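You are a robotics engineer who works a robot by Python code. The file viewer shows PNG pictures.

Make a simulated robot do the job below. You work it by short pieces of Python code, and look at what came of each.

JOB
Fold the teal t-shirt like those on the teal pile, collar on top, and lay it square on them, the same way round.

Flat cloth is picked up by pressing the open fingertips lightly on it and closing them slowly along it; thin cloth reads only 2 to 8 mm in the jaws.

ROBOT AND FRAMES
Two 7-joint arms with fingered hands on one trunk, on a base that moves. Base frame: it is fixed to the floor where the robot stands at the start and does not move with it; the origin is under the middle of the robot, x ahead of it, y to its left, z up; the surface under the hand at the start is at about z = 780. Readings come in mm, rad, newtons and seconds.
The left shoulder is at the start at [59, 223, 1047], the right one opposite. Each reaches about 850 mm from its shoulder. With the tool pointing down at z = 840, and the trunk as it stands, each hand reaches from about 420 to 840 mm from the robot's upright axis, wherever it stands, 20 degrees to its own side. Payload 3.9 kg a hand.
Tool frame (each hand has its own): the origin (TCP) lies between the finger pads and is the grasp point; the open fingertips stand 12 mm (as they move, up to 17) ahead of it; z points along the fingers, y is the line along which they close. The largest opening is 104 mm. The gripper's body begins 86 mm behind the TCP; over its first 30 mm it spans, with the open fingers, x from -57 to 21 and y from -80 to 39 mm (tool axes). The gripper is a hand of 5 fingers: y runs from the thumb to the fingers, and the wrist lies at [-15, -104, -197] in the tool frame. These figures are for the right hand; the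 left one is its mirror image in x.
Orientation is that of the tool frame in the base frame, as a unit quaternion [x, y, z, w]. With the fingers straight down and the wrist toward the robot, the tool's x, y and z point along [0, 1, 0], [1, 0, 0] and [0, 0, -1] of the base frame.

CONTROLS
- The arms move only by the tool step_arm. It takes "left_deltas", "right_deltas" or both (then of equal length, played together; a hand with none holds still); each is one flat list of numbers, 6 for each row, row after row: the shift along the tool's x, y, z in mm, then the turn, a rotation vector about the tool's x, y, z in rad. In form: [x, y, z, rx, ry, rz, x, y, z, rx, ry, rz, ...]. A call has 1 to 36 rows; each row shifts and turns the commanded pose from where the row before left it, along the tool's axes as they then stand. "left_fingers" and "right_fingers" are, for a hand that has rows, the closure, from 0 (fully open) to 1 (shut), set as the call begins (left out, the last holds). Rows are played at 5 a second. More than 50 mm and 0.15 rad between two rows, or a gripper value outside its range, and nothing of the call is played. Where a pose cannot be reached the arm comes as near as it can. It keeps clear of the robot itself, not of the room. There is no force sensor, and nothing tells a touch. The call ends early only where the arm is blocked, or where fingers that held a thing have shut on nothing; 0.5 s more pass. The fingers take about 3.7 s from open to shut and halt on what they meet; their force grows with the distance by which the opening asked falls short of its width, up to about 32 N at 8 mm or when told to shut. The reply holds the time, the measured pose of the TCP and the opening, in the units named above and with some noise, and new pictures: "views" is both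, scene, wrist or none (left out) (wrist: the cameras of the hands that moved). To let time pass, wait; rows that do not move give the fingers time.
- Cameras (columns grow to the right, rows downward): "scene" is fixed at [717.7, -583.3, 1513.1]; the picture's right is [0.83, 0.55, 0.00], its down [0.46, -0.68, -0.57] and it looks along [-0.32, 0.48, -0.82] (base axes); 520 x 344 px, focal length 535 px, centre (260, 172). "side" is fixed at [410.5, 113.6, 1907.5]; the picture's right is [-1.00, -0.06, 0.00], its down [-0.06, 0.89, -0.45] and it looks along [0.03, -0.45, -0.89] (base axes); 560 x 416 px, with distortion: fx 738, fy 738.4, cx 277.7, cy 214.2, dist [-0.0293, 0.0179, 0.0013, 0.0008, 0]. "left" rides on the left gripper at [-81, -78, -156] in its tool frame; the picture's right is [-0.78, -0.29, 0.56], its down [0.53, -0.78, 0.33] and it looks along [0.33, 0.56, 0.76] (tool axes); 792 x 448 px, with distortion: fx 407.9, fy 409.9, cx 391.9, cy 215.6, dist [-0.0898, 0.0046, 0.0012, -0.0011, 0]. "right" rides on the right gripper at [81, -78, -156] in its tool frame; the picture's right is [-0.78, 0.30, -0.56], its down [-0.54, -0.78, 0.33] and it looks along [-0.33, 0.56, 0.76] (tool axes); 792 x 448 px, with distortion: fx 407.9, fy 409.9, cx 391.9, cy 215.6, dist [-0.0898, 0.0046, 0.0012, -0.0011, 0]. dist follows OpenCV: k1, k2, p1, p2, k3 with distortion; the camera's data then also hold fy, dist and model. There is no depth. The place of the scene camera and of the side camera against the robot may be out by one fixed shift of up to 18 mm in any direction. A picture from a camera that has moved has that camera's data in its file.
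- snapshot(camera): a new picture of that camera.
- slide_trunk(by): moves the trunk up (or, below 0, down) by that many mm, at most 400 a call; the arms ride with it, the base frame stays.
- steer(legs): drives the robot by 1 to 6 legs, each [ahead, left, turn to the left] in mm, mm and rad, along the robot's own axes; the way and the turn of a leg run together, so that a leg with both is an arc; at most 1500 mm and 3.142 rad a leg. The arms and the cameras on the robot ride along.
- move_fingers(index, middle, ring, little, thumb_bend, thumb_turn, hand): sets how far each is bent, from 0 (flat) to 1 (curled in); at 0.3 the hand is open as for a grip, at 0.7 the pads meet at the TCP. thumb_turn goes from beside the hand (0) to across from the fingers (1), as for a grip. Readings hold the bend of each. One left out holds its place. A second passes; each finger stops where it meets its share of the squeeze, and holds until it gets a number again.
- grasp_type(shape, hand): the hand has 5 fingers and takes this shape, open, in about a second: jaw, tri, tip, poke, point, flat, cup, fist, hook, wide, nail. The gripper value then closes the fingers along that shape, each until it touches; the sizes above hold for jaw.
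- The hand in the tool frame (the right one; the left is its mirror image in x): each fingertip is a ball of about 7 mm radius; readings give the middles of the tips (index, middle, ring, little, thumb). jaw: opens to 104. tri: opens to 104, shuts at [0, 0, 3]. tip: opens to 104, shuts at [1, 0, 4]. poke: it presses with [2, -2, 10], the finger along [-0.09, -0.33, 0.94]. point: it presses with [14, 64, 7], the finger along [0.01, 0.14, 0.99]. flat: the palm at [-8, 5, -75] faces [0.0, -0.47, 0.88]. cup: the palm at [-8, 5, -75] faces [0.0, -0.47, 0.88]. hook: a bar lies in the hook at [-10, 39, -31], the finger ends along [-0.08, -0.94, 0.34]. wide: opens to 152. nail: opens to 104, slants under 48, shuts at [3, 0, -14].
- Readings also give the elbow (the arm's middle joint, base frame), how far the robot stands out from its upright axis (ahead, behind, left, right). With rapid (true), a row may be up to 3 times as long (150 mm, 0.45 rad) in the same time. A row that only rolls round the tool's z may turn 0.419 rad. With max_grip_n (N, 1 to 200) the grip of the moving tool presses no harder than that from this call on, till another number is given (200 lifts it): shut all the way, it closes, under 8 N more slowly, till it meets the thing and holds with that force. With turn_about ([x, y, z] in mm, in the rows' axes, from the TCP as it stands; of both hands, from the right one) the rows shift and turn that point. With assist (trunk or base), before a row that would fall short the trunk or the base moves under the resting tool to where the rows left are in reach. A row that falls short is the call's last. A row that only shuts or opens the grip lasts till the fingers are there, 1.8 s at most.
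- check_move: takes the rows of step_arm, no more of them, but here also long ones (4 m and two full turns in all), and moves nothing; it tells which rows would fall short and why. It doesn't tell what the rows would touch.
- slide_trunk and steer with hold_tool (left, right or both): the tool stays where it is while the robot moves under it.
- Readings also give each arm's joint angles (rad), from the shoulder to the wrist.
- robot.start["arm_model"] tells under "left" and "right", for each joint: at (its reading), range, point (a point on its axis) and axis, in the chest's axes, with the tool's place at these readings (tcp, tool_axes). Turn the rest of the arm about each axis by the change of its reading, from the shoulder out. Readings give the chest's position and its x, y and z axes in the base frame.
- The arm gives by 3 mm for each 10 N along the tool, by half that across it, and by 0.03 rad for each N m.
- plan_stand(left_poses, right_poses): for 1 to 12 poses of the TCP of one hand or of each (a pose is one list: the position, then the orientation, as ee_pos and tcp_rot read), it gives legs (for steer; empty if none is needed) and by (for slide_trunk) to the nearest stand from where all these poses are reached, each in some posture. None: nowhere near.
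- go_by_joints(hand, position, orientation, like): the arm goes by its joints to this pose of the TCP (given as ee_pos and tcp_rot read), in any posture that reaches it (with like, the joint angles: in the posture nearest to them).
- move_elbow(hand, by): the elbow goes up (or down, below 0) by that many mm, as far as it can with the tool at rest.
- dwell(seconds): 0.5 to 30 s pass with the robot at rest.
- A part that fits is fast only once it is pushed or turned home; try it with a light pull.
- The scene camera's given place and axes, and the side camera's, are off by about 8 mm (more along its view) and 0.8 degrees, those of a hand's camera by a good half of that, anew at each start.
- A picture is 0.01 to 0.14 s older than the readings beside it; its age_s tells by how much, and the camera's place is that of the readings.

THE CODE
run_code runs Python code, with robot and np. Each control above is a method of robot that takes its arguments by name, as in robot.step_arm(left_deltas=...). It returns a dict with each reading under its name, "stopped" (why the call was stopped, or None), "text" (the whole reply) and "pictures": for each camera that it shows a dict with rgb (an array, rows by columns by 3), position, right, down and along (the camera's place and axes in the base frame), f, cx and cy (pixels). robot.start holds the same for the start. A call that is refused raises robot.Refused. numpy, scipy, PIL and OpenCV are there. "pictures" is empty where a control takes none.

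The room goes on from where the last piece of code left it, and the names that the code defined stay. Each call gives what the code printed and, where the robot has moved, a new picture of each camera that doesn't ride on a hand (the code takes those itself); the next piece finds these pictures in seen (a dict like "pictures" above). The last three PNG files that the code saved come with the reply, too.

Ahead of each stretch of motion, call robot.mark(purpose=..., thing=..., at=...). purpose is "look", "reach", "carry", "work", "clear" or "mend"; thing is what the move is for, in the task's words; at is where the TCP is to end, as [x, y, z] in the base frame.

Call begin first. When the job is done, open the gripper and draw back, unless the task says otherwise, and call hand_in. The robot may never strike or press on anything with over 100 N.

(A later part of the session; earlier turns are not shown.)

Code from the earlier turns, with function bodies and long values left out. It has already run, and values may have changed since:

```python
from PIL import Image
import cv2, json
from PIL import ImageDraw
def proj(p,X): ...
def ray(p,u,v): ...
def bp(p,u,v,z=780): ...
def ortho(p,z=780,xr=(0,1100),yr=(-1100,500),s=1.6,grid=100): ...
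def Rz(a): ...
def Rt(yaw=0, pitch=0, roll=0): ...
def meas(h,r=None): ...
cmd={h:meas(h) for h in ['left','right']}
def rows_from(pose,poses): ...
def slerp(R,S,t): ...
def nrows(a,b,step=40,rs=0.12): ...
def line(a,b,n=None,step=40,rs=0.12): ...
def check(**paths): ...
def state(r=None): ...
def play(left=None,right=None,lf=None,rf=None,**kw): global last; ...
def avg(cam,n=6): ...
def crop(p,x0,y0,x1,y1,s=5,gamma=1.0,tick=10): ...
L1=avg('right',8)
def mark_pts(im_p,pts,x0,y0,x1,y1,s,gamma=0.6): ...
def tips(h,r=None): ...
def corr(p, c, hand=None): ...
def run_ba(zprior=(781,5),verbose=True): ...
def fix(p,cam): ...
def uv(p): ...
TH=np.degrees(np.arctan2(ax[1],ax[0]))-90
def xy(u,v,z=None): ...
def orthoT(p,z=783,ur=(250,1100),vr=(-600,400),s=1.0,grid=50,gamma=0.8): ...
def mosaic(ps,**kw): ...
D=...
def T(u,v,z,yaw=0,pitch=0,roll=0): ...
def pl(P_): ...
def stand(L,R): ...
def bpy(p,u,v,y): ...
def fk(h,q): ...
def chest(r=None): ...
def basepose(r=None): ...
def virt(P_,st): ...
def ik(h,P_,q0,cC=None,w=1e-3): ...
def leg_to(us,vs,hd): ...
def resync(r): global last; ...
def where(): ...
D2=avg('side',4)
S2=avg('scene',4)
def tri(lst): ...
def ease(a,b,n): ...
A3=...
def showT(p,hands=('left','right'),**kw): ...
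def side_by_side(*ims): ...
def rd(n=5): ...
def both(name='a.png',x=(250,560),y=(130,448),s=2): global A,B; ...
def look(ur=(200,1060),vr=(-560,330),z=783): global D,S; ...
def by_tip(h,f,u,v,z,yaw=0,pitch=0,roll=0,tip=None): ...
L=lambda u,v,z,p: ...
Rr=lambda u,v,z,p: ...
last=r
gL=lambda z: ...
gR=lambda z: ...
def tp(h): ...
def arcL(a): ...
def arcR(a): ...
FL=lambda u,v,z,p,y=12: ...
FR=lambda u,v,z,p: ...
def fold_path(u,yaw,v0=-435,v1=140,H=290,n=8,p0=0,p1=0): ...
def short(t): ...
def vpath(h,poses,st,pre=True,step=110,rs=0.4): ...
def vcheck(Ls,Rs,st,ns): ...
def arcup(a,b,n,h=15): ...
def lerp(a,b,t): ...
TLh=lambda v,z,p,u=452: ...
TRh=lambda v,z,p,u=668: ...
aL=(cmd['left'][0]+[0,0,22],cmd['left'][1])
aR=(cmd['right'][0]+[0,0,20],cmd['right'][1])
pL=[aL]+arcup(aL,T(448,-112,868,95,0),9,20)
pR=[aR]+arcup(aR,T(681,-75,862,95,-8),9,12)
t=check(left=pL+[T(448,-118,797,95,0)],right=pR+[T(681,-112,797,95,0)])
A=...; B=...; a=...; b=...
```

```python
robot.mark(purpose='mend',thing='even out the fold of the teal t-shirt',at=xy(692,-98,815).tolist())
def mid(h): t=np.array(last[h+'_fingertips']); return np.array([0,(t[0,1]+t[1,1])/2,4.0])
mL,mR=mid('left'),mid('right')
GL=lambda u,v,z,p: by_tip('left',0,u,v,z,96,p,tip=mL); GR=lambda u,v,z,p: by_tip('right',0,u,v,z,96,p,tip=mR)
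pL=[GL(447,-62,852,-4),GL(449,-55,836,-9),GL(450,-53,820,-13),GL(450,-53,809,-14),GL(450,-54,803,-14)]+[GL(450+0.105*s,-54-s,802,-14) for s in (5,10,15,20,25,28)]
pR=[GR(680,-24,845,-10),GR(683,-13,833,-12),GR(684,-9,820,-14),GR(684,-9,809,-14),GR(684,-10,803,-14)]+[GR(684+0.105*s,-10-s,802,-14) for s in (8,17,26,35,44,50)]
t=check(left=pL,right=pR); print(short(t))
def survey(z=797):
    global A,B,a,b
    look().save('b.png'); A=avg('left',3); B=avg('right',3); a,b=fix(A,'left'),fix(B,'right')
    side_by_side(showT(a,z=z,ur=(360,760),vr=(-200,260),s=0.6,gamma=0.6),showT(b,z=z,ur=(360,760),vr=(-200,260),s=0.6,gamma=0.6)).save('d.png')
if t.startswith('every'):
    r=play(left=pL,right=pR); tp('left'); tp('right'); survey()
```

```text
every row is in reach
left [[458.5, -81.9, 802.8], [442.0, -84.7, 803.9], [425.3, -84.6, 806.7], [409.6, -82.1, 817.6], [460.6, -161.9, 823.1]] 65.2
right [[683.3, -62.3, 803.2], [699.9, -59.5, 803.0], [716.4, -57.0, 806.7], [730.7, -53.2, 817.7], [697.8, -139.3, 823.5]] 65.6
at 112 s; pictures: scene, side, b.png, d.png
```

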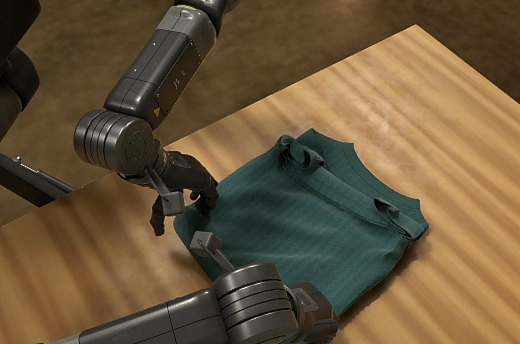

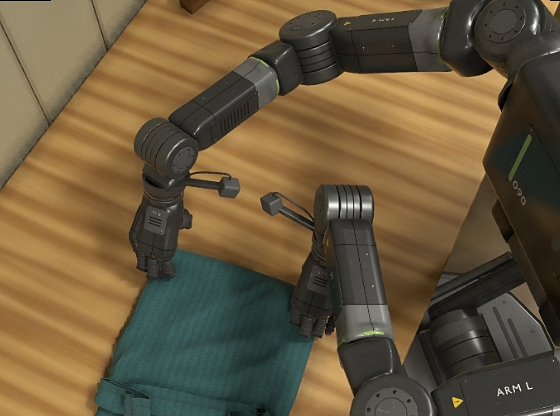

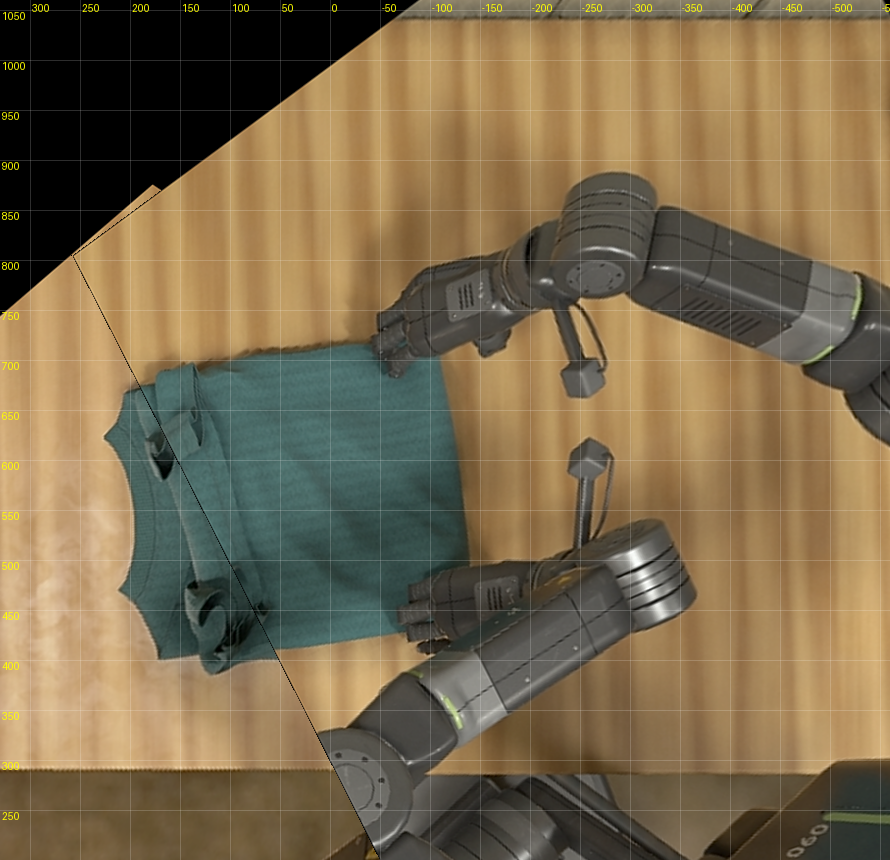

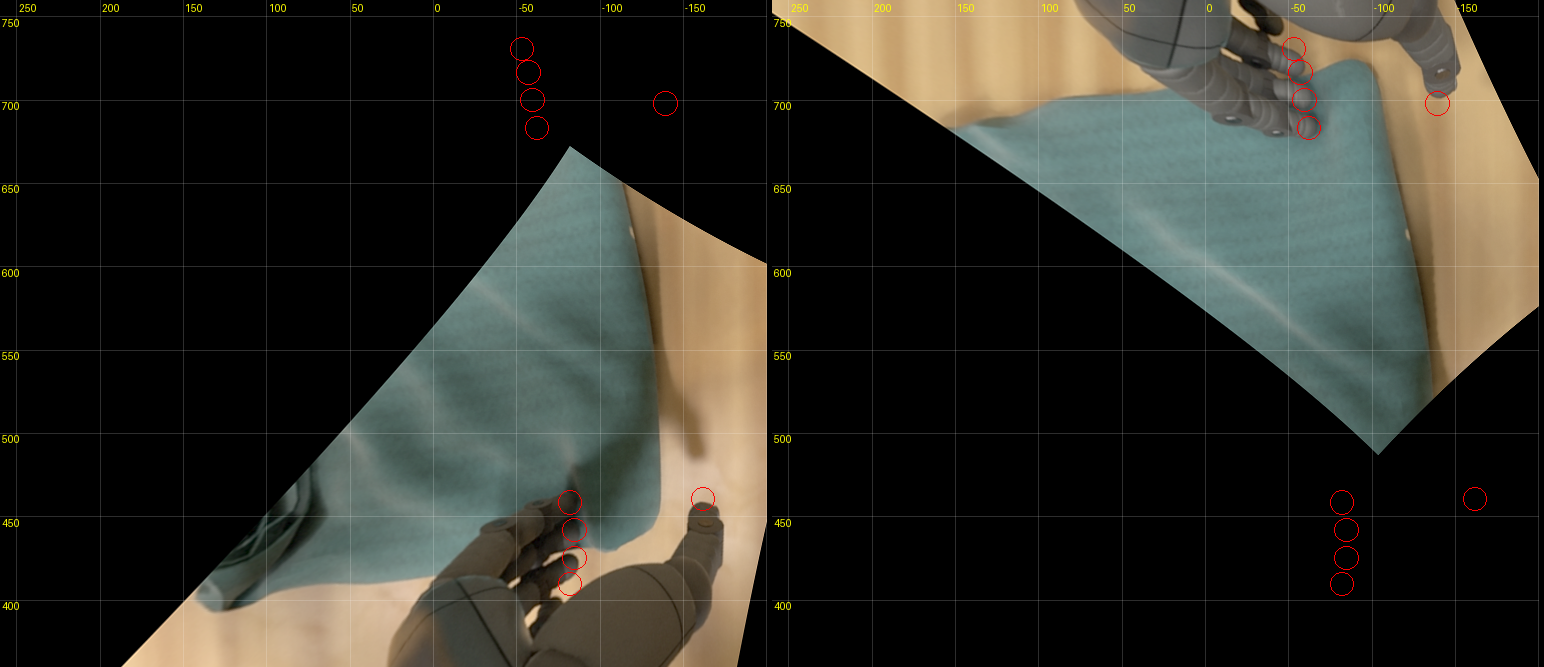

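```python
robot.mark(purpose='reach',thing='the folded edge of the teal t-shirt',at=xy(460,-120,797).tolist())
pL=[GL(455,-82,804,-10),GL(456,-82,804,-5),GL(457,-82,802,0),GL(457,-82,798,4),GL(457,-82,795,5)]
pR=[GR(688,-56,805,-10),GR(687,-52,805,-5),GR(687,-51,802,0),GR(687,-51,798,4),GR(687,-51,795,5)]
t=check(left=pL,right=pR); print(short(t))
r=play(left=pL,right=pR); state(); tp('left'); tp('right'); both(x=(230,600),y=(100,448),s=2,name='c.png')
```

```text
every row is in reach
left [ 376.5 -294.3  797.1] err [-0.3 -1.1  1.7] rot err 0.006 w 64.8 elbow [281.0, -116.0, 1063.0] q [1.304, -0.251, -1.883, 1.503, 0.993, -2.014, 2.728]
right [ 600.6 -355.4  797.2] err [-0.2 -1.3  1.8] rot err 0.007 w 65.4 elbow [354.0, -680.0, 975.0] q [0.709, 0.726, -0.705, 1.482, 1.304, -1.0, -0.581]
t 113.9 base [23.4, -342.3, 0.357] chest [10.9, -350.2, 1166.4] [-280.0, 111.0] stopped None
left [[463.0, -82.6, 797.0], [445.2, -85.2, 796.4], [429.9, -86.7, 801.0], [414.7, -87.9, 812.7], [465.3, -164.8, 790.2]] 64.8
right [[681.7, -53.4, 797.1], [698.5, -51.8, 797.0], [715.0, -49.4, 801.1], [729.6, -49.2, 812.3], [696.6, -132.7, 790.6]] 65.4
at 114 s; pictures: scene, side, c.png
```

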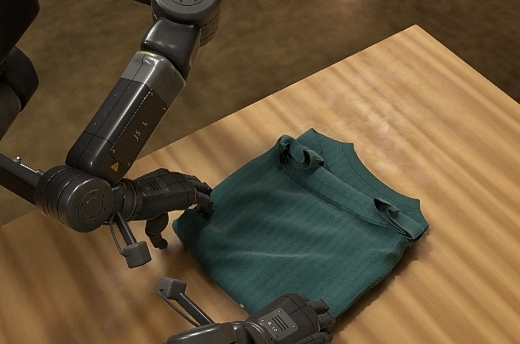

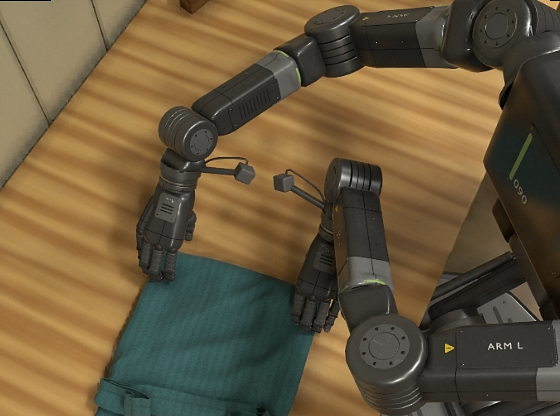

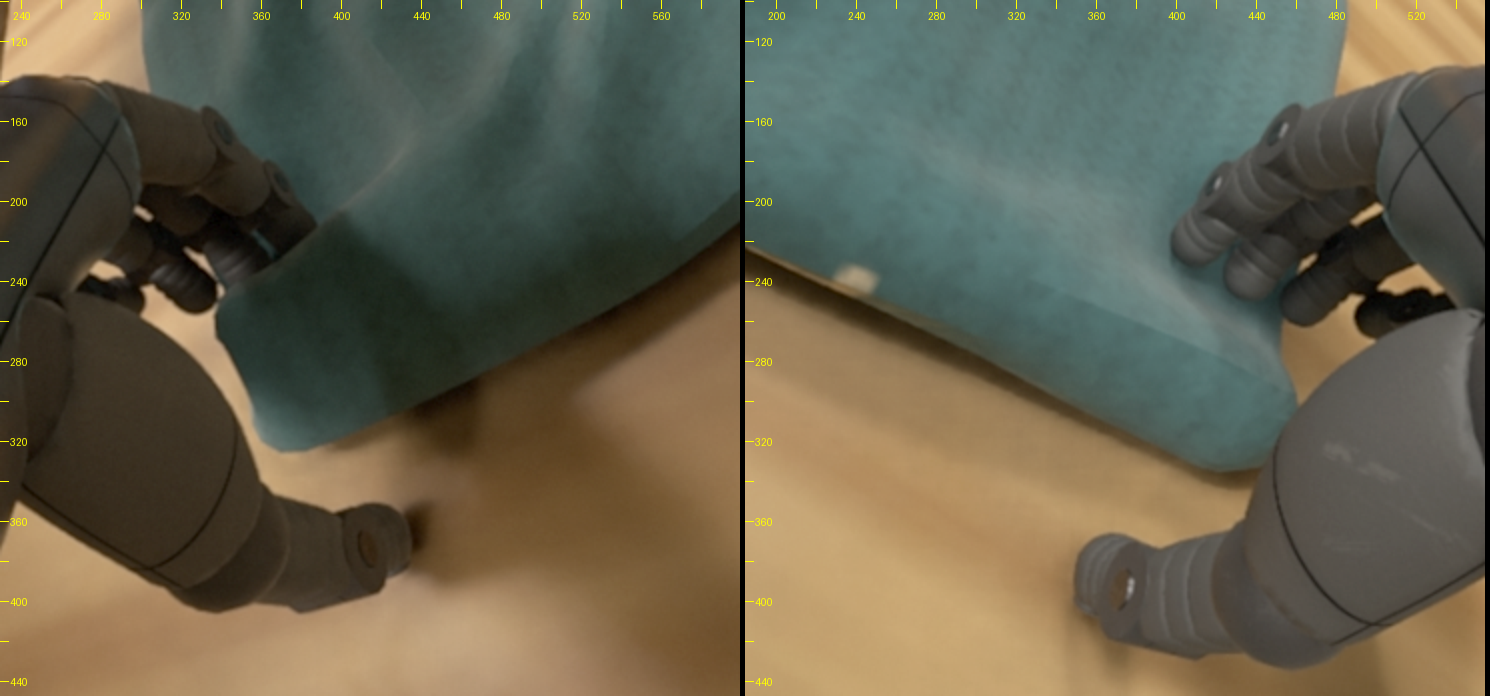

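```python
robot.mark(purpose='work',thing='grip the folded edge of the teal t-shirt',at=xy(459,-98,795).tolist())
ys=[38,35,32,29,26,23,20.5,19]; ps=[6.5,7,7.7,8.5,9.5,10.5,11.5,12]
GL2=lambda y,p,z=795.3: by_tip('left',0,457,-82.5,z,96,p,tip=[0,y,4]); GR2=lambda y,p,z=795.3: by_tip('right',0,687,-51.5,z,96,p,tip=[0,y,4])
pL=[GL2(y,p) for y,p in zip(ys,ps)]; pR=[GR2(y,p) for y,p in zip(ys,ps)]
t=check(left=pL+[GL2(13,12)],right=pR+[GR2(13,12)]); print(short(t))
if t.startswith('every'):
    r=play(left=pL,right=pR,lf=0.76,rf=0.76,max_grip_n=18); tp('left'); tp('right'); both(x=(230,600),y=(100,448),s=2,name='c.png')
```

```text
every row is in reach
left [[463.8, -89.7, 796.4], [446.3, -90.3, 797.5], [430.8, -96.2, 798.6], [415.3, -98.5, 811.5], [461.6, -117.5, 792.6]] 19.4
right [[681.9, -61.3, 795.5], [699.6, -56.2, 796.7], [716.0, -60.7, 798.8], [731.0, -59.3, 810.2], [689.7, -86.3, 790.9]] 17.2
at 116 s; pictures: scene, side, c.png
```

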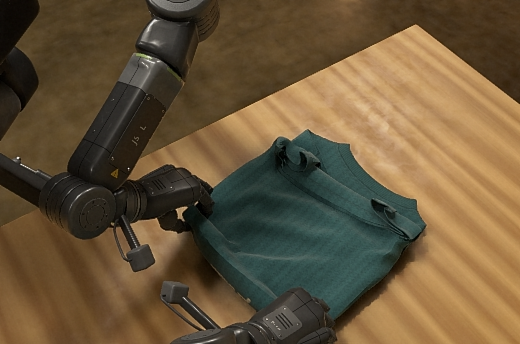

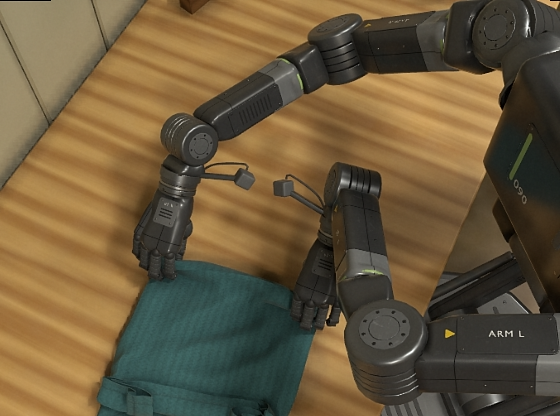

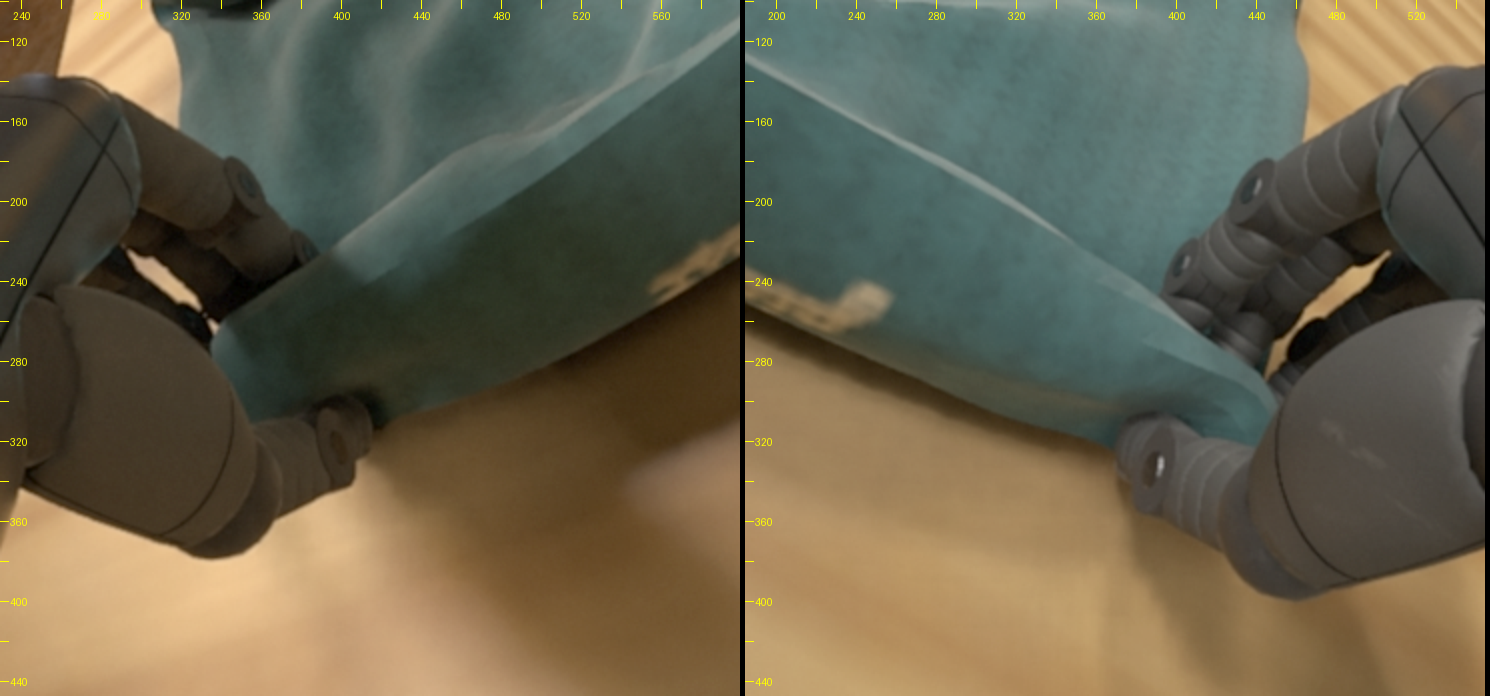

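```python
pL=[GL2(y,12,796) for y in (17,15,14,14)]; pR=[GR2(y,12,796) for y in (17,15,14,14)]
r=play(left=pL,right=pR,lf=1,rf=1,max_grip_n=18); tp('left'); tp('right'); print(last['left_fingertips'],last['right_fingertips'])
both(x=(230,600),y=(100,448),s=2,name='c.png')
PILE=dict(o=np.array([454,-977.]),ang=-5.6)
def PT(s,w,z,pitch=0):
    an=np.radians(PILE['ang']); p=PILE['o']+s*np.array([np.cos(an),np.sin(an)])+w*np.array([-np.sin(an),np.cos(an)])
    return T(p[0],p[1],z,PILE['ang'],pitch)
for p1 in (-25,-10,0):
    r_=stand([PT(-20,116,1170),PT(150,116,1000,p1/2),PT(330,116,865,p1)],[PT(-20,-116,1170),PT(150,-116,1000,p1/2),PT(330,-116,865,p1)])
    if r_['legs']:
        b_,B_=basepose(); l0=r_['legs'][0]; print(uv(b_+B_@np.array([l0[0],l0[1],0])).round(),np.degrees(last['robot x, y, heading'][2]+sum(l[2] for l in r_['legs']))-TH)
print('leg foot',uv(bp(fix(A3,'left'),440,440,0)))
```

```text
left [[464.3, -86.3, 797.7], [446.1, -87.1, 797.8], [430.4, -92.7, 799.4], [415.4, -96.8, 810.8], [460.5, -106.7, 795.3]] 11.2
right [[681.8, -58.3, 796.7], [698.1, -55.3, 797.1], [715.6, -59.2, 798.4], [729.8, -58.4, 812.2], [688.7, -77.4, 794.2]] 8.6
[[-7.0, 11.2, 2.4], [11.2, 12.4, 2.6], [27.4, 8.9, 0.2], [42.8, 8.9, -11.5], [-1.0, -8.7, 0.6]] [[5.4, 9.8, 3.7], [-11.1, 11.0, 3.6], [-28.1, 5.7, 1.2], [-42.3, 7.9, -12.5], [0.6, -10.1, 2.0]]
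legs: [[-375.0, -450.0, 0.0], [0.0, 0.0, -1.047]]
by: -100.0
[ 192. -891.] -16.583452490236198
legs: [[-225.0, -375.0, 0.0], [0.0, 0.0, -1.047]]
by: 0.0
[ 249. -733.] -16.583452490236198
legs: [[-225.0, -375.0, 0.0], [0.0, 0.0, -1.047]]
by: 0.0
[ 249. -733.] -16.583452490236198
leg foot [333.50832979 487.93382349]
at 117 s; pictures: scene, side, c.png
```

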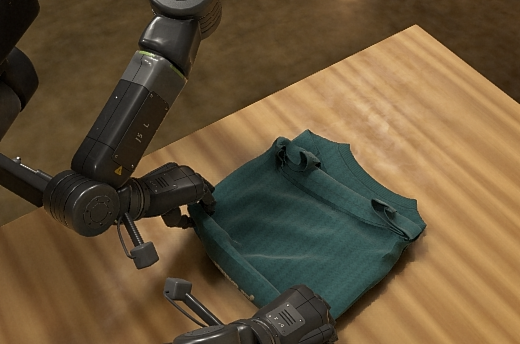

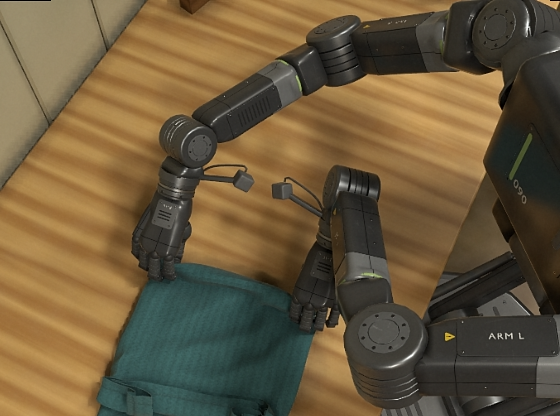

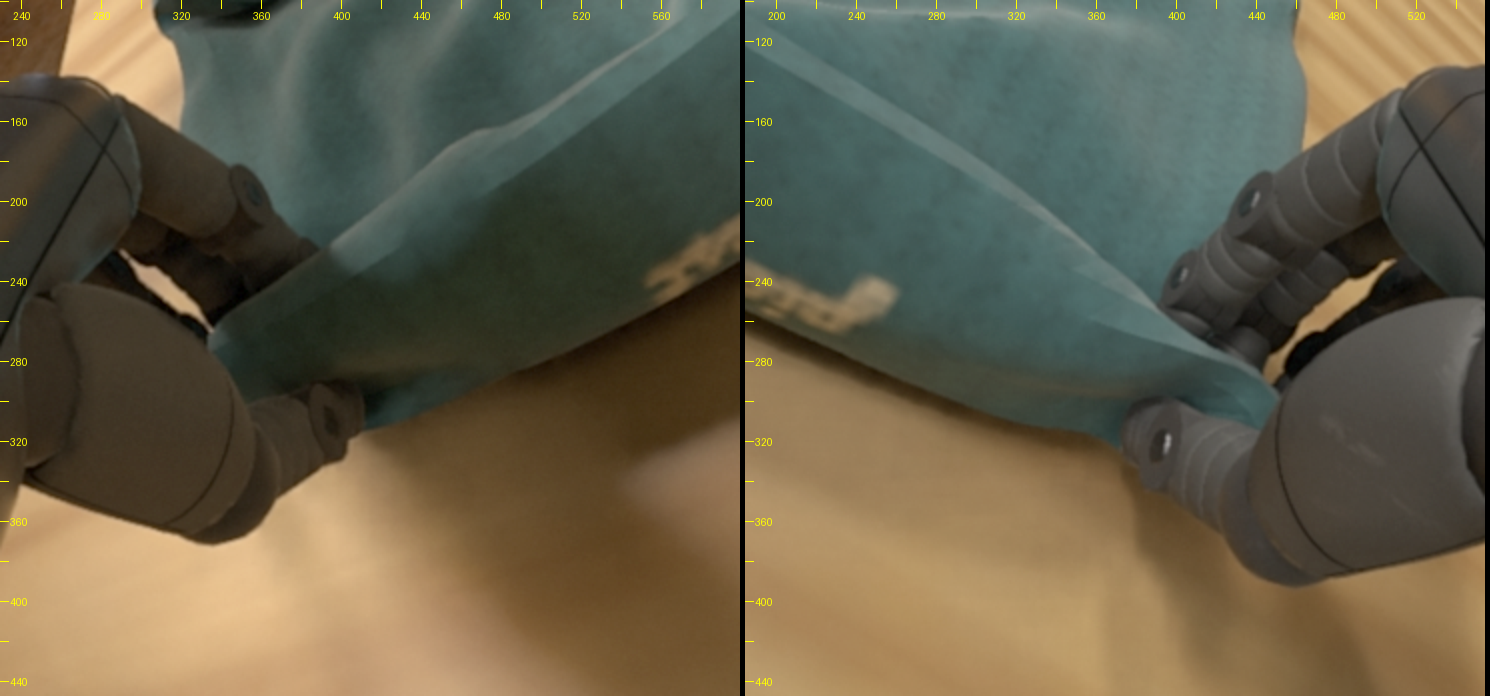

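```python
def orthoR(p,st,z,rng=500,s=2):
    xs=np.arange(rng,-rng,-s); Y,Xx=np.meshgrid(xs,xs)
    Pw=np.stack([Xx,Y,np.full_like(Xx,z)],-1)@Rz(TH+st[2]).T+xy(st[0],st[1],0)
    w=proj(p,Pw).astype(np.float32); im=Image.fromarray(cv2.remap(((p['rgb']/255.)**0.6*255).astype(np.uint8),w[...,0],w[...,1],cv2.INTER_CUBIC))
    d=ImageDraw.Draw(im,'RGBA')
    for x in range(-400,401,100):
        c=(rng-x)/s; d.line([(0,c),(im.width,c)],fill=(255,255,0,70)); d.line([(c,0),(c,im.height)],fill=(255,255,0,70)); d.text((2,c),str(x),fill='yellow'); d.text((c,2),str(x),fill='yellow')
    return im
D=avg('side',3)
side_by_side(orthoR(fix(D,'side'),(155,-306.1,43.41),250),orthoR(fix(D2,'side'),(-96.3,-193.7,0.6),250),orthoR(fix(S2,'scene'),(-96.3,-193.7,0.6),250)).save('a.png')
for st in [(170,-880,-6),(190,-860,-10),(190,-840,-14),(200,-880,-6),(210,-820,-14)]:
    mk=lambda w:[PT(-20,w,1180),PT(60,w,1090),PT(200,w,960,-12),PT(325,w,865,-22)]
    oL=[(cmd['left'][0]+[0,0,380],cmd['left'][1])]; oR=[(cmd['right'][0]+[0,0,380],cmd['right'][1])]
    oL=line(cmd['left'],oL[0],4); oR=line(cmd['right'],oR[0],4)
    for l,r_,n in zip(mk(116),mk(-116),[8,3,4,4]):
        oL+=line(oL[-1],virt(l,st),n); oR+=line(oR[-1],virt(r_,st),n)
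    print(st,short(check(left=oL,right=oR))[:400])
```

```text
(170, -880, -6) every row is in reach
(190, -860, -10) left hand would fall short: row 10, 11, 12 (row 10: the arm would meet the robot's body; short by 5.0 mm and 0.035 rad; another posture of the arm reaches the last pose; with assist the robot looks for a place from which the rows are in reach)
(190, -840, -14) left hand would fall short: row 11, 12 (row 11: the arm would meet the robot's body; short by 19.0 mm and 0.105 rad; another posture of the arm reaches the last pose; with assist the robot looks for a place from which the rows are in reach)
(200, -880, -6) left hand would fall short: row 10, 11, 12, 13 (row 10: the arm would meet the robot's body; short by 15.0 mm and 0.087 rad; another posture of the arm reaches the last pose; with assist the robot looks for a place from which the rows are in reach) | right hand would fall short: row 13, 14, 15 (row 13: joint 4 at its end (1 is at the shoulder); short by 11.0 mm and 0.0 rad; another posture of the 
(210, -820, -14) left hand would fall short: row 10, 11, 12, 13 (row 10: the arm would meet the robot's body; short by 8.0 mm and 0.035 rad; another posture of the arm reaches the last pose; with assist the robot looks for a place from which the rows are in reach)
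at 117 s; pictures: scene, side, a.png
```

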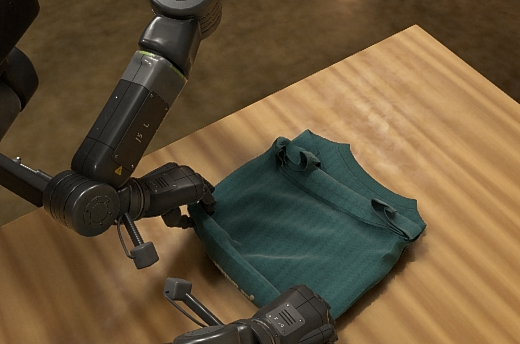

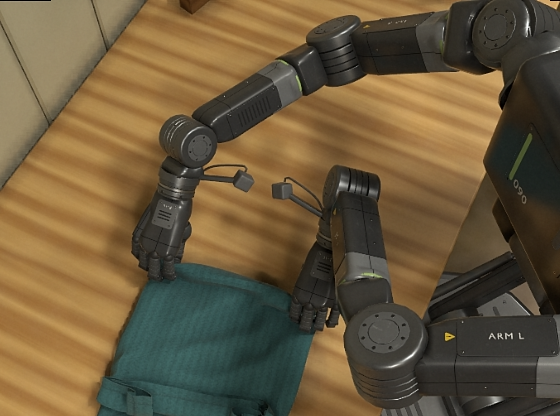

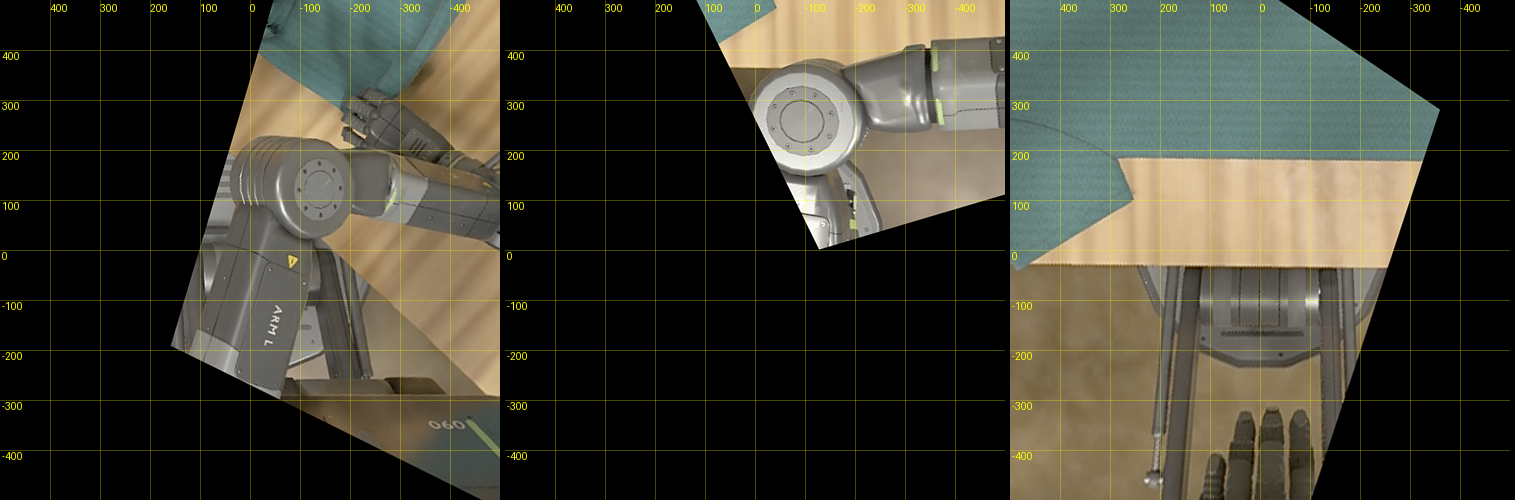

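```python
pl0=np.r_[uv(cmd['left'][0]),cmd['left'][0][2]]; pr0=np.r_[uv(cmd['right'][0]),cmd['right'][0][2]]
c0=(pl0+pr0)/2; half=np.linalg.norm((pr0-pl0)[:2])/2; a0=np.degrees(np.arctan2(pr0[1]-pl0[1],pr0[0]-pl0[0]))+90
print(c0,half,a0)
def pair(u,v,z,yaw,pitch,hf=None,dy=0):
    hf=hf or half; n=np.array([-np.sin(np.radians(yaw)),np.cos(np.radians(yaw))])*hf
    return T(u+n[0],v+n[1],z,yaw+dy,pitch),T(u-n[0],v-n[1],z,yaw+dy,pitch)
robot.mark(purpose='carry',thing='the folded teal t-shirt to the teal pile',at=xy(780,-1010,865).tolist())
ks=[(0,0,804,12),(0,1,818,11),(-0.5,4,838,10),(-1,9,863,8),(-2,15,892,6),(-3,21,923,4),(-4,26,955,2),(-5,29,988,1),(-6,30,1020,0),(-8,28,1052,0),(-12,24,1083,0),(-17,18,1112,0),(-24,12,1137,0),(-30,6,1156,0),(-34,2,1167,0)]
PP=[pair(c0[0]+du_,c0[1]+dv_,z,a0,p,half+min(2,i*0.4),dy=96-a0) for i,(du_,dv_,z,p) in enumerate(ks)]
pL,pR=[p[0] for p in PP],[p[1] for p in PP]
t=check(left=pL,right=pR); print(short(t))
if t.startswith('every'):
    r=play(left=pL,right=pR); tp('left'); tp('right'); state()
    S=avg('scene',3); D=avg('side',3)
    side_by_side(crop(S,0,0,520,344,2,0.6,20),crop(D,0,100,400,416,2,0.6,20)).save('c.png'); both(x=(0,785),y=(0,448),s=1,name='d.png')
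```

```text
[573.51835048 -81.4461398  797.00182673] 116.0398638399753 97.67621475356056
every row is in reach
left [[428.3, -85.7, 1163.3], [411.1, -86.8, 1163.7], [395.0, -94.5, 1167.4], [378.1, -95.4, 1179.1], [424.8, -105.7, 1165.7]] 6.8
right [[647.6, -57.4, 1162.5], [665.1, -55.9, 1163.4], [683.8, -59.7, 1166.0], [698.4, -57.5, 1179.3], [655.6, -76.1, 1164.6]] 1.6
left [ 351.4 -254.  1167.1] err [-0.6 -1.6  0.1] rot err 0.001 w 6.8 elbow [177.0, -77.0, 1414.0] q [2.494, -0.024, -1.735, 1.684, 2.032, -1.861, 2.433]
right [ 578.9 -315.5 1167.4] err [-0.8 -0.9  0.4] rot err 0.005 w 1.6 elbow [448.0, -600.0, 1150.0] q [1.513, 0.567, -0.681, 1.461, 1.433, -1.74, -0.12]
t 121.1 base [23.4, -342.3, 0.357] chest [11.9, -349.1, 1165.3] [-280.0, 111.0] stopped None
at 123 s; pictures: scene, side, c.png, d.png
```

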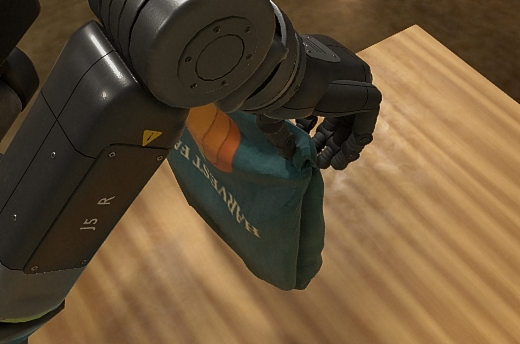

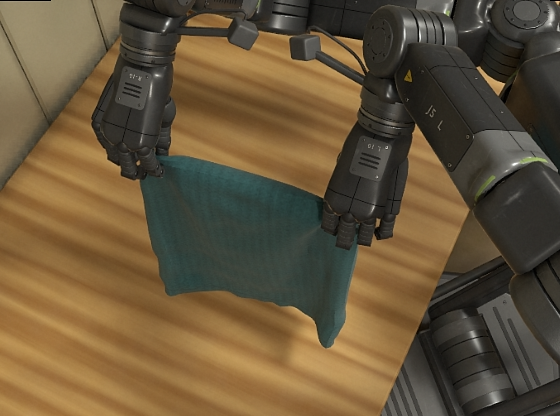

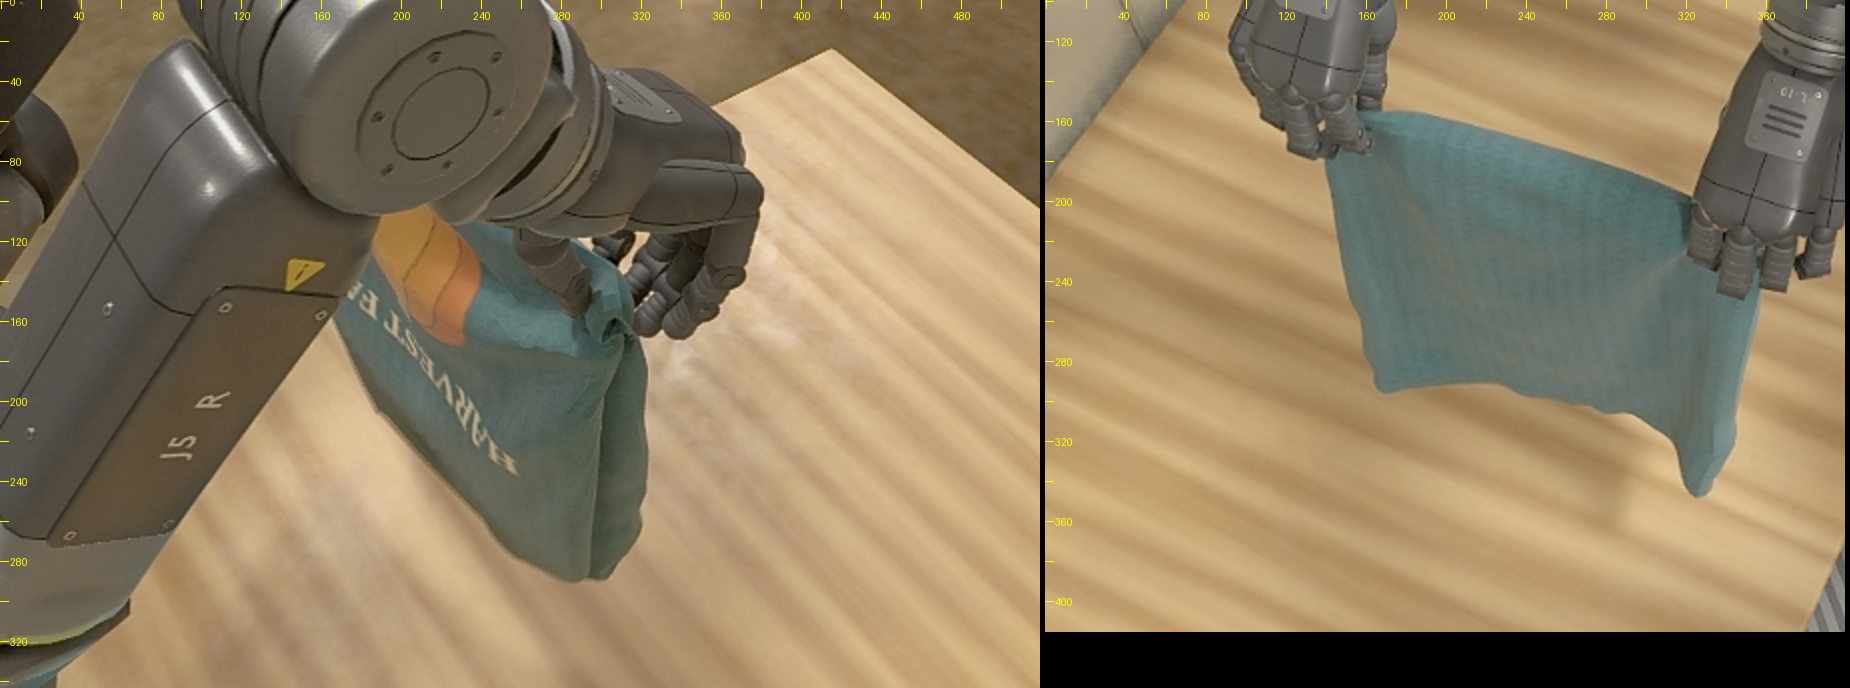

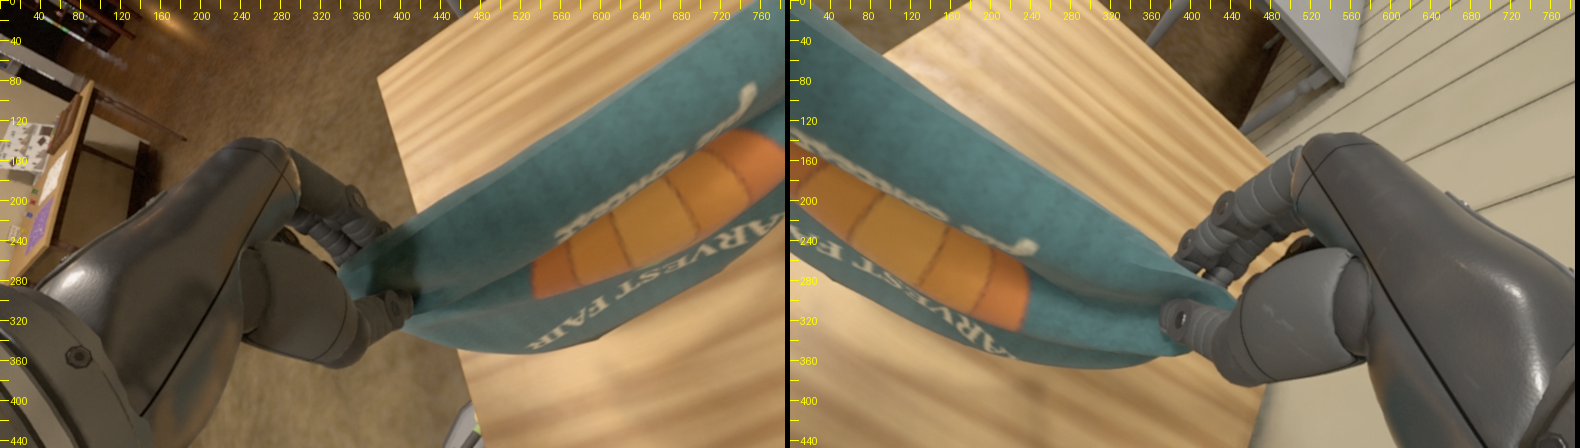

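```python
s_,d_=fix(S,'scene'),fix(D,'side')
print(tri([(s_,302,288),(d_,170,295)]))
for z in (850,870,890): print(z,uv(bp(d_,326,347,z)).round(),uv(bp(d_,240,296,z)).round(),uv(bp(s_,285,290,z)).round(),uv(bp(s_,243,258,z)).round(),uv(bp(s_,188,206,z)).round())
stP=(165,-885,-6)
def PP_(s,z,pitch=0,w=0,hf=None):
    an=np.radians(PILE['ang']); p=PILE['o']+s*np.array([np.cos(an),np.sin(an)])+w*np.array([-np.sin(an),np.cos(an)])
    return pair(p[0],p[1],z,PILE['ang'],pitch,hf or half+2,dy=96-a0)
e=PP_(-10,1185); eL,eR=virt(e[0],stP),virt(e[1],stP)
ce=uv((eL[0]+eR[0])/2); cs=uv((cmd['left'][0]+cmd['right'][0])/2); hd=np.degrees(last['robot x, y, heading'][2])-TH; ye=PILE['ang']+hd-stP[2]
print(cs,ce,ye)
n=16; ts=[(1-np.cos(np.pi*k/n))/2*0.7+0.3*k/n for k in range(1,n+1)]
PP=[pair(*(cs+(ce-cs)*t),lerp(1167,1185,min(1,2*t)),lerp(a0,ye,t),0,half+2,dy=96-a0) for t in ts]
pL,pR=[p[0] for p in PP],[p[1] for p in PP]
lay=[PP_(10,1150),PP_(60,1090),PP_(130,1020,-5),PP_(200,960,-12),PP_(270,900,-18),PP_(318,868,-22)]
print(short(check(left=pL+[virt(p[0],stP) for p in lay],right=pR+[virt(p[1],stP) for p in lay])))
```

```text
(array([656.9, -28.7, 812.1]), [np.float64(7.9), np.float64(7.9)])
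850 [400. -47.] [553. -61.] [653. -67.] [582. -88.] [ 464. -111.]
870 [398. -41.] [549. -54.] [660. -72.] [590. -93.] [ 476. -115.]
890 [397. -36.] [545. -48.] [666. -78.] [599. -98.] [ 489. -119.]
[539.51835048 -79.4461398 ] [ 405.71860252 -153.41975436] 43.805228659960996
every row is in reach
at 124 s; pictures: scene, side
```

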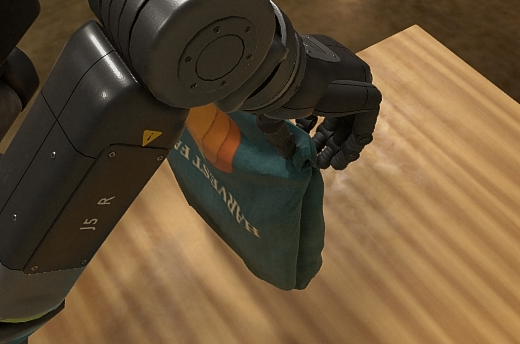

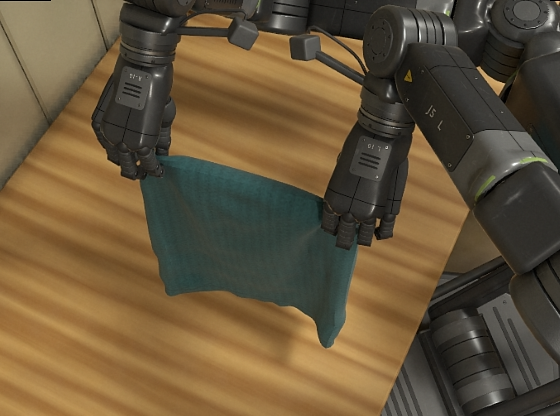

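```python
PP=[pair(*(cs+(ce-cs)*t),lerp(1167,1195,min(1,2*t)),lerp(a0,ye,t),0,half+2,dy=96-a0) for t in ts]
pL,pR=[p[0] for p in PP],[p[1] for p in PP]
t=check(left=pL,right=pR); print(short(t))
def legs_via(sts):
    x,y,h=last['robot x, y, heading']; p=np.array([x,y]); out=[]
    for us,vs,hd in sts:
        q=xy(us,vs); h2=np.radians(TH+hd); th=h2-h
        d=Rz(-np.degrees(h))[:2,:2]@(q-p)
        V=np.eye(2) if abs(th)<1e-4 else np.array([[np.sin(th),-(1-np.cos(th))],[1-np.cos(th),np.sin(th)]])/th
        a_=np.linalg.solve(V,d); out.append([float(a_[0]),float(a_[1]),float(th)]); p,h=q,h2
    return out
if t.startswith('every'):
    r=play(left=pL,right=pR); tp('left'); tp('right')
    if not r['stopped']:
        lg=legs_via([(135,-595,19),stP]); print(lg)
        r=robot.steer(legs=lg); resync(r); print(r['stopped']); where(); tp('left'); tp('right')
        A=avg('left',4); B=avg('right',4); side_by_side(crop(A,0,0,792,448,1,0.6,20),crop(B,0,0,792,448,1,0.6,20)).save('c.png')
        a,b=fix(A,'left'),fix(B,'right')
        side_by_side(orthoT(a,z=835,ur=(380,900),vr=(-1280,-760),s=0.7,gamma=0.6),orthoT(b,z=835,ur=(380,900),vr=(-1280,-760),s=0.7,gamma=0.6)).save('d.png')
```

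```text
every row is in reach
left [[336.8, -67.1, 1191.2], [323.4, -54.4, 1191.3], [307.6, -46.7, 1195.1], [298.3, -33.4, 1207.1], [319.0, -78.5, 1193.7]] 6.4
right [[487.6, -229.2, 1189.4], [499.1, -241.8, 1190.2], [507.1, -259.9, 1192.8], [517.5, -270.4, 1206.1], [478.9, -247.8, 1191.8]] 1.6
[[-168.07453837759132, -238.55139612818812, -0.42595159481840295], [-3.045881084624751, -293.8574898668172, -0.43633231299858233]]
None
stand [ 172. -883.] -5.35 | L [ 456.2 -851.1] 1195.2 | R [  436.5 -1086.1] 1194.2
left [[466.1, -858.4, 1190.8], [465.2, -841.0, 1191.9], [463.0, -823.6, 1195.4], [466.8, -807.9, 1207.4], [447.5, -854.0, 1193.3]] 4.4
right [[445.5, -1079.3, 1189.3], [443.7, -1096.3, 1190.2], [436.3, -1114.0, 1193.6], [434.5, -1129.0, 1206.2], [425.2, -1086.8, 1191.5]] 1.6
at 134 s; pictures: scene, side, c.png, d.png
```

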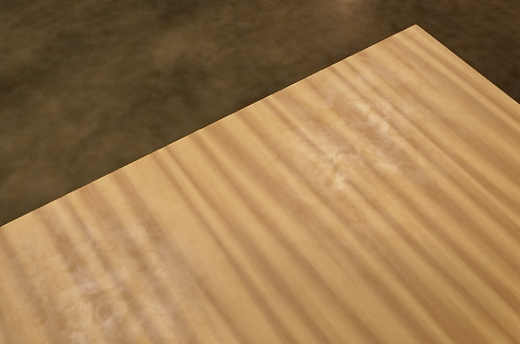

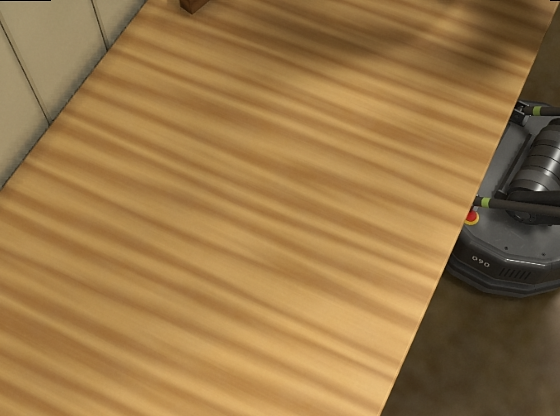

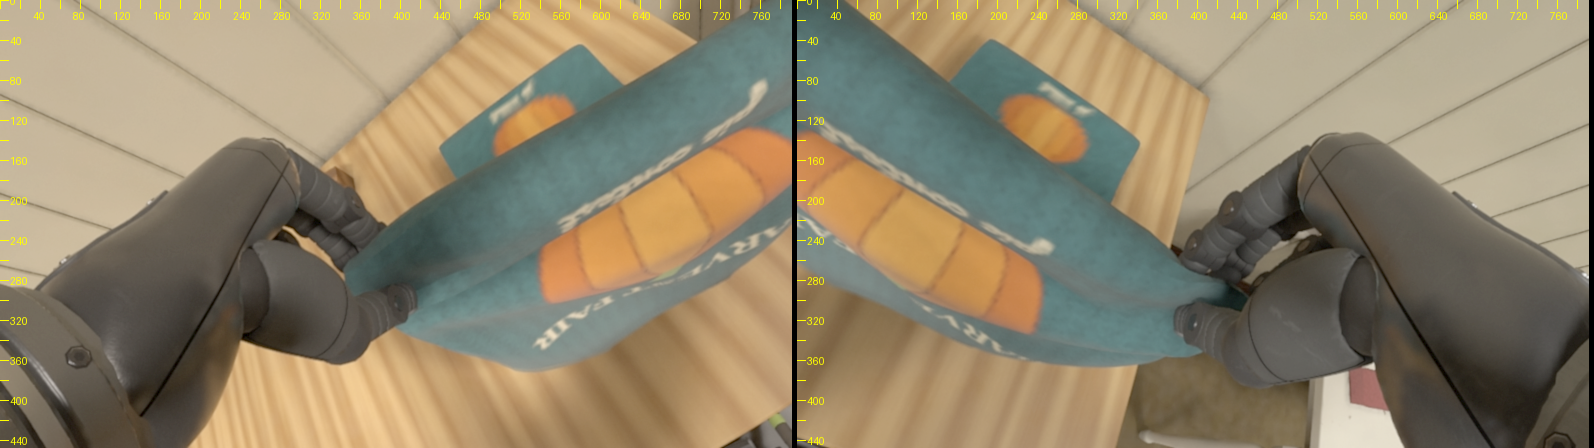

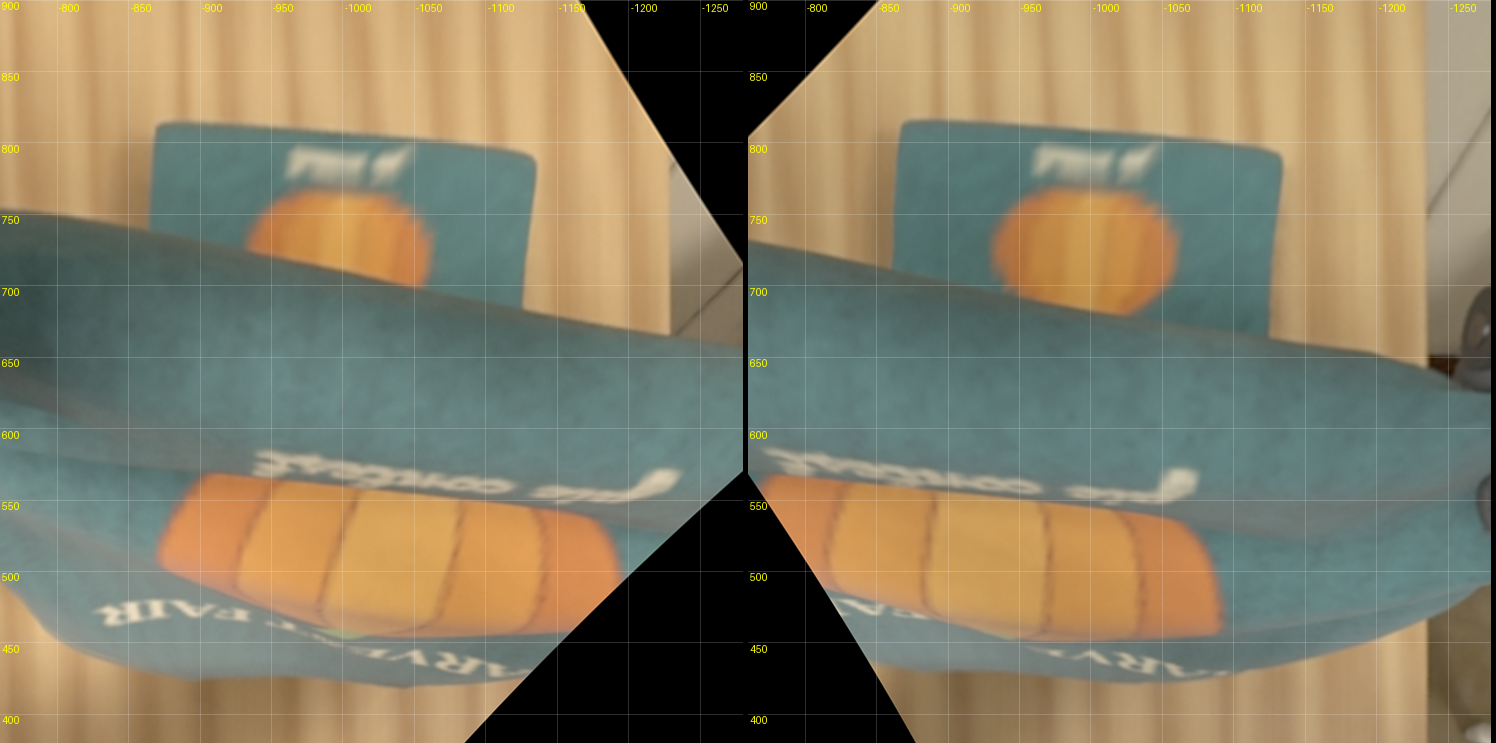

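```python
Lf=fix(L1,'right')
print('far L',tri([(a,439,147),(b,193,39),(Lf,320,121)]),'far R',tri([(a,582,44),(b,343,143),(Lf,418,120)]))
PILE=dict(o=np.array([454,-974.5]),ang=-4.7)
w0=2
path=[(-14,1182,0),(-20,1166,0),(-22,1152,0),(-17,1143,0),(-4,1139,0),(12,1136,0),(28,1128,0),(44,1116,0),(62,1100,-1),(82,1081,-2),(102,1062,-3),(122,1043,-5),(142,1024,-7),(162,1005,-9),(182,986,-11),(202,967,-13),(221,948,-15),(240,929,-17),(258,911,-19),(274,895,-20),(288,881,-21)]
PP=[PP_(s,z,p,w0) for s,z,p in path]
fin=[PP_(302,868,-22,w0),PP_(311,860,-22,w0),PP_(335,862,-12,w0)]
print(short(check(left=[p[0] for p in PP+fin],right=[p[1] for p in PP+fin])))
```

```text
far L (array([ 815. , -869. ,  833.7]), [np.float64(2.0), np.float64(1.8), np.float64(2.3)]) far R (array([  785.4, -1133.6,   840.3]), [np.float64(3.1), np.float64(0.9), np.float64(2.8)])
every row is in reach
at 135 s; pictures: scene, side
```

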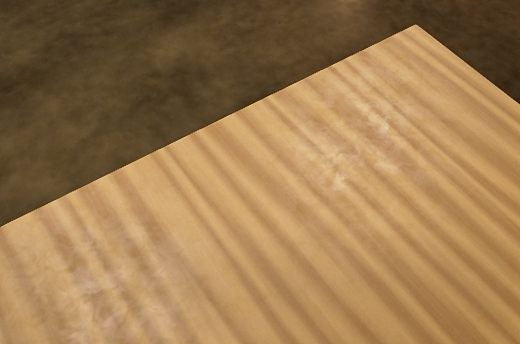

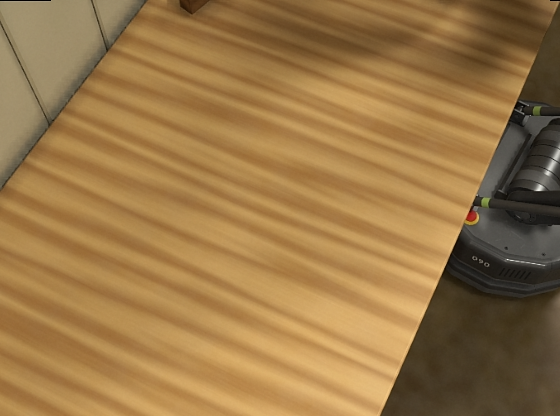

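```python
k=9
r=play(left=[p[0] for p in PP[:k]],right=[p[1] for p in PP[:k]]); tp('left'); tp('right')
def pview(z=845,ur=(380,900)):
    global A,B,a,b
    A=avg('left',4); B=avg('right',4); side_by_side(crop(A,0,0,792,448,1,0.6,20),crop(B,0,0,792,448,1,0.6,20)).save('c.png')
    a,b=fix(A,'left'),fix(B,'right'); ims=[]
    for p in (a,b):
        im=orthoT(p,z=z,ur=ur,vr=(-1260,-740),s=0.7,gamma=0.6); d=ImageDraw.Draw(im)
        out=[(815,-868),(790,-1135),(480,-1112),(450,-1048.6),(458,-904.6),(503,-841),(815,-868)]
        d.line([((-740-v)/0.7,(ur[1]-u)/0.7) for u,v in out],fill='red'); ims.append(im)
    side_by_side(*ims).save('d.png')
pview()
```

```text
left [[537.1, -866.8, 1094.0], [535.5, -849.9, 1096.2], [532.2, -833.0, 1099.7], [536.5, -817.9, 1111.3], [517.8, -862.8, 1097.9]] 3.6
right [[515.2, -1089.1, 1094.3], [513.4, -1106.1, 1095.3], [506.1, -1123.8, 1098.8], [504.6, -1138.7, 1111.6], [495.0, -1096.5, 1096.9]] 1.6
at 139 s; pictures: scene, side, c.png, d.png
```

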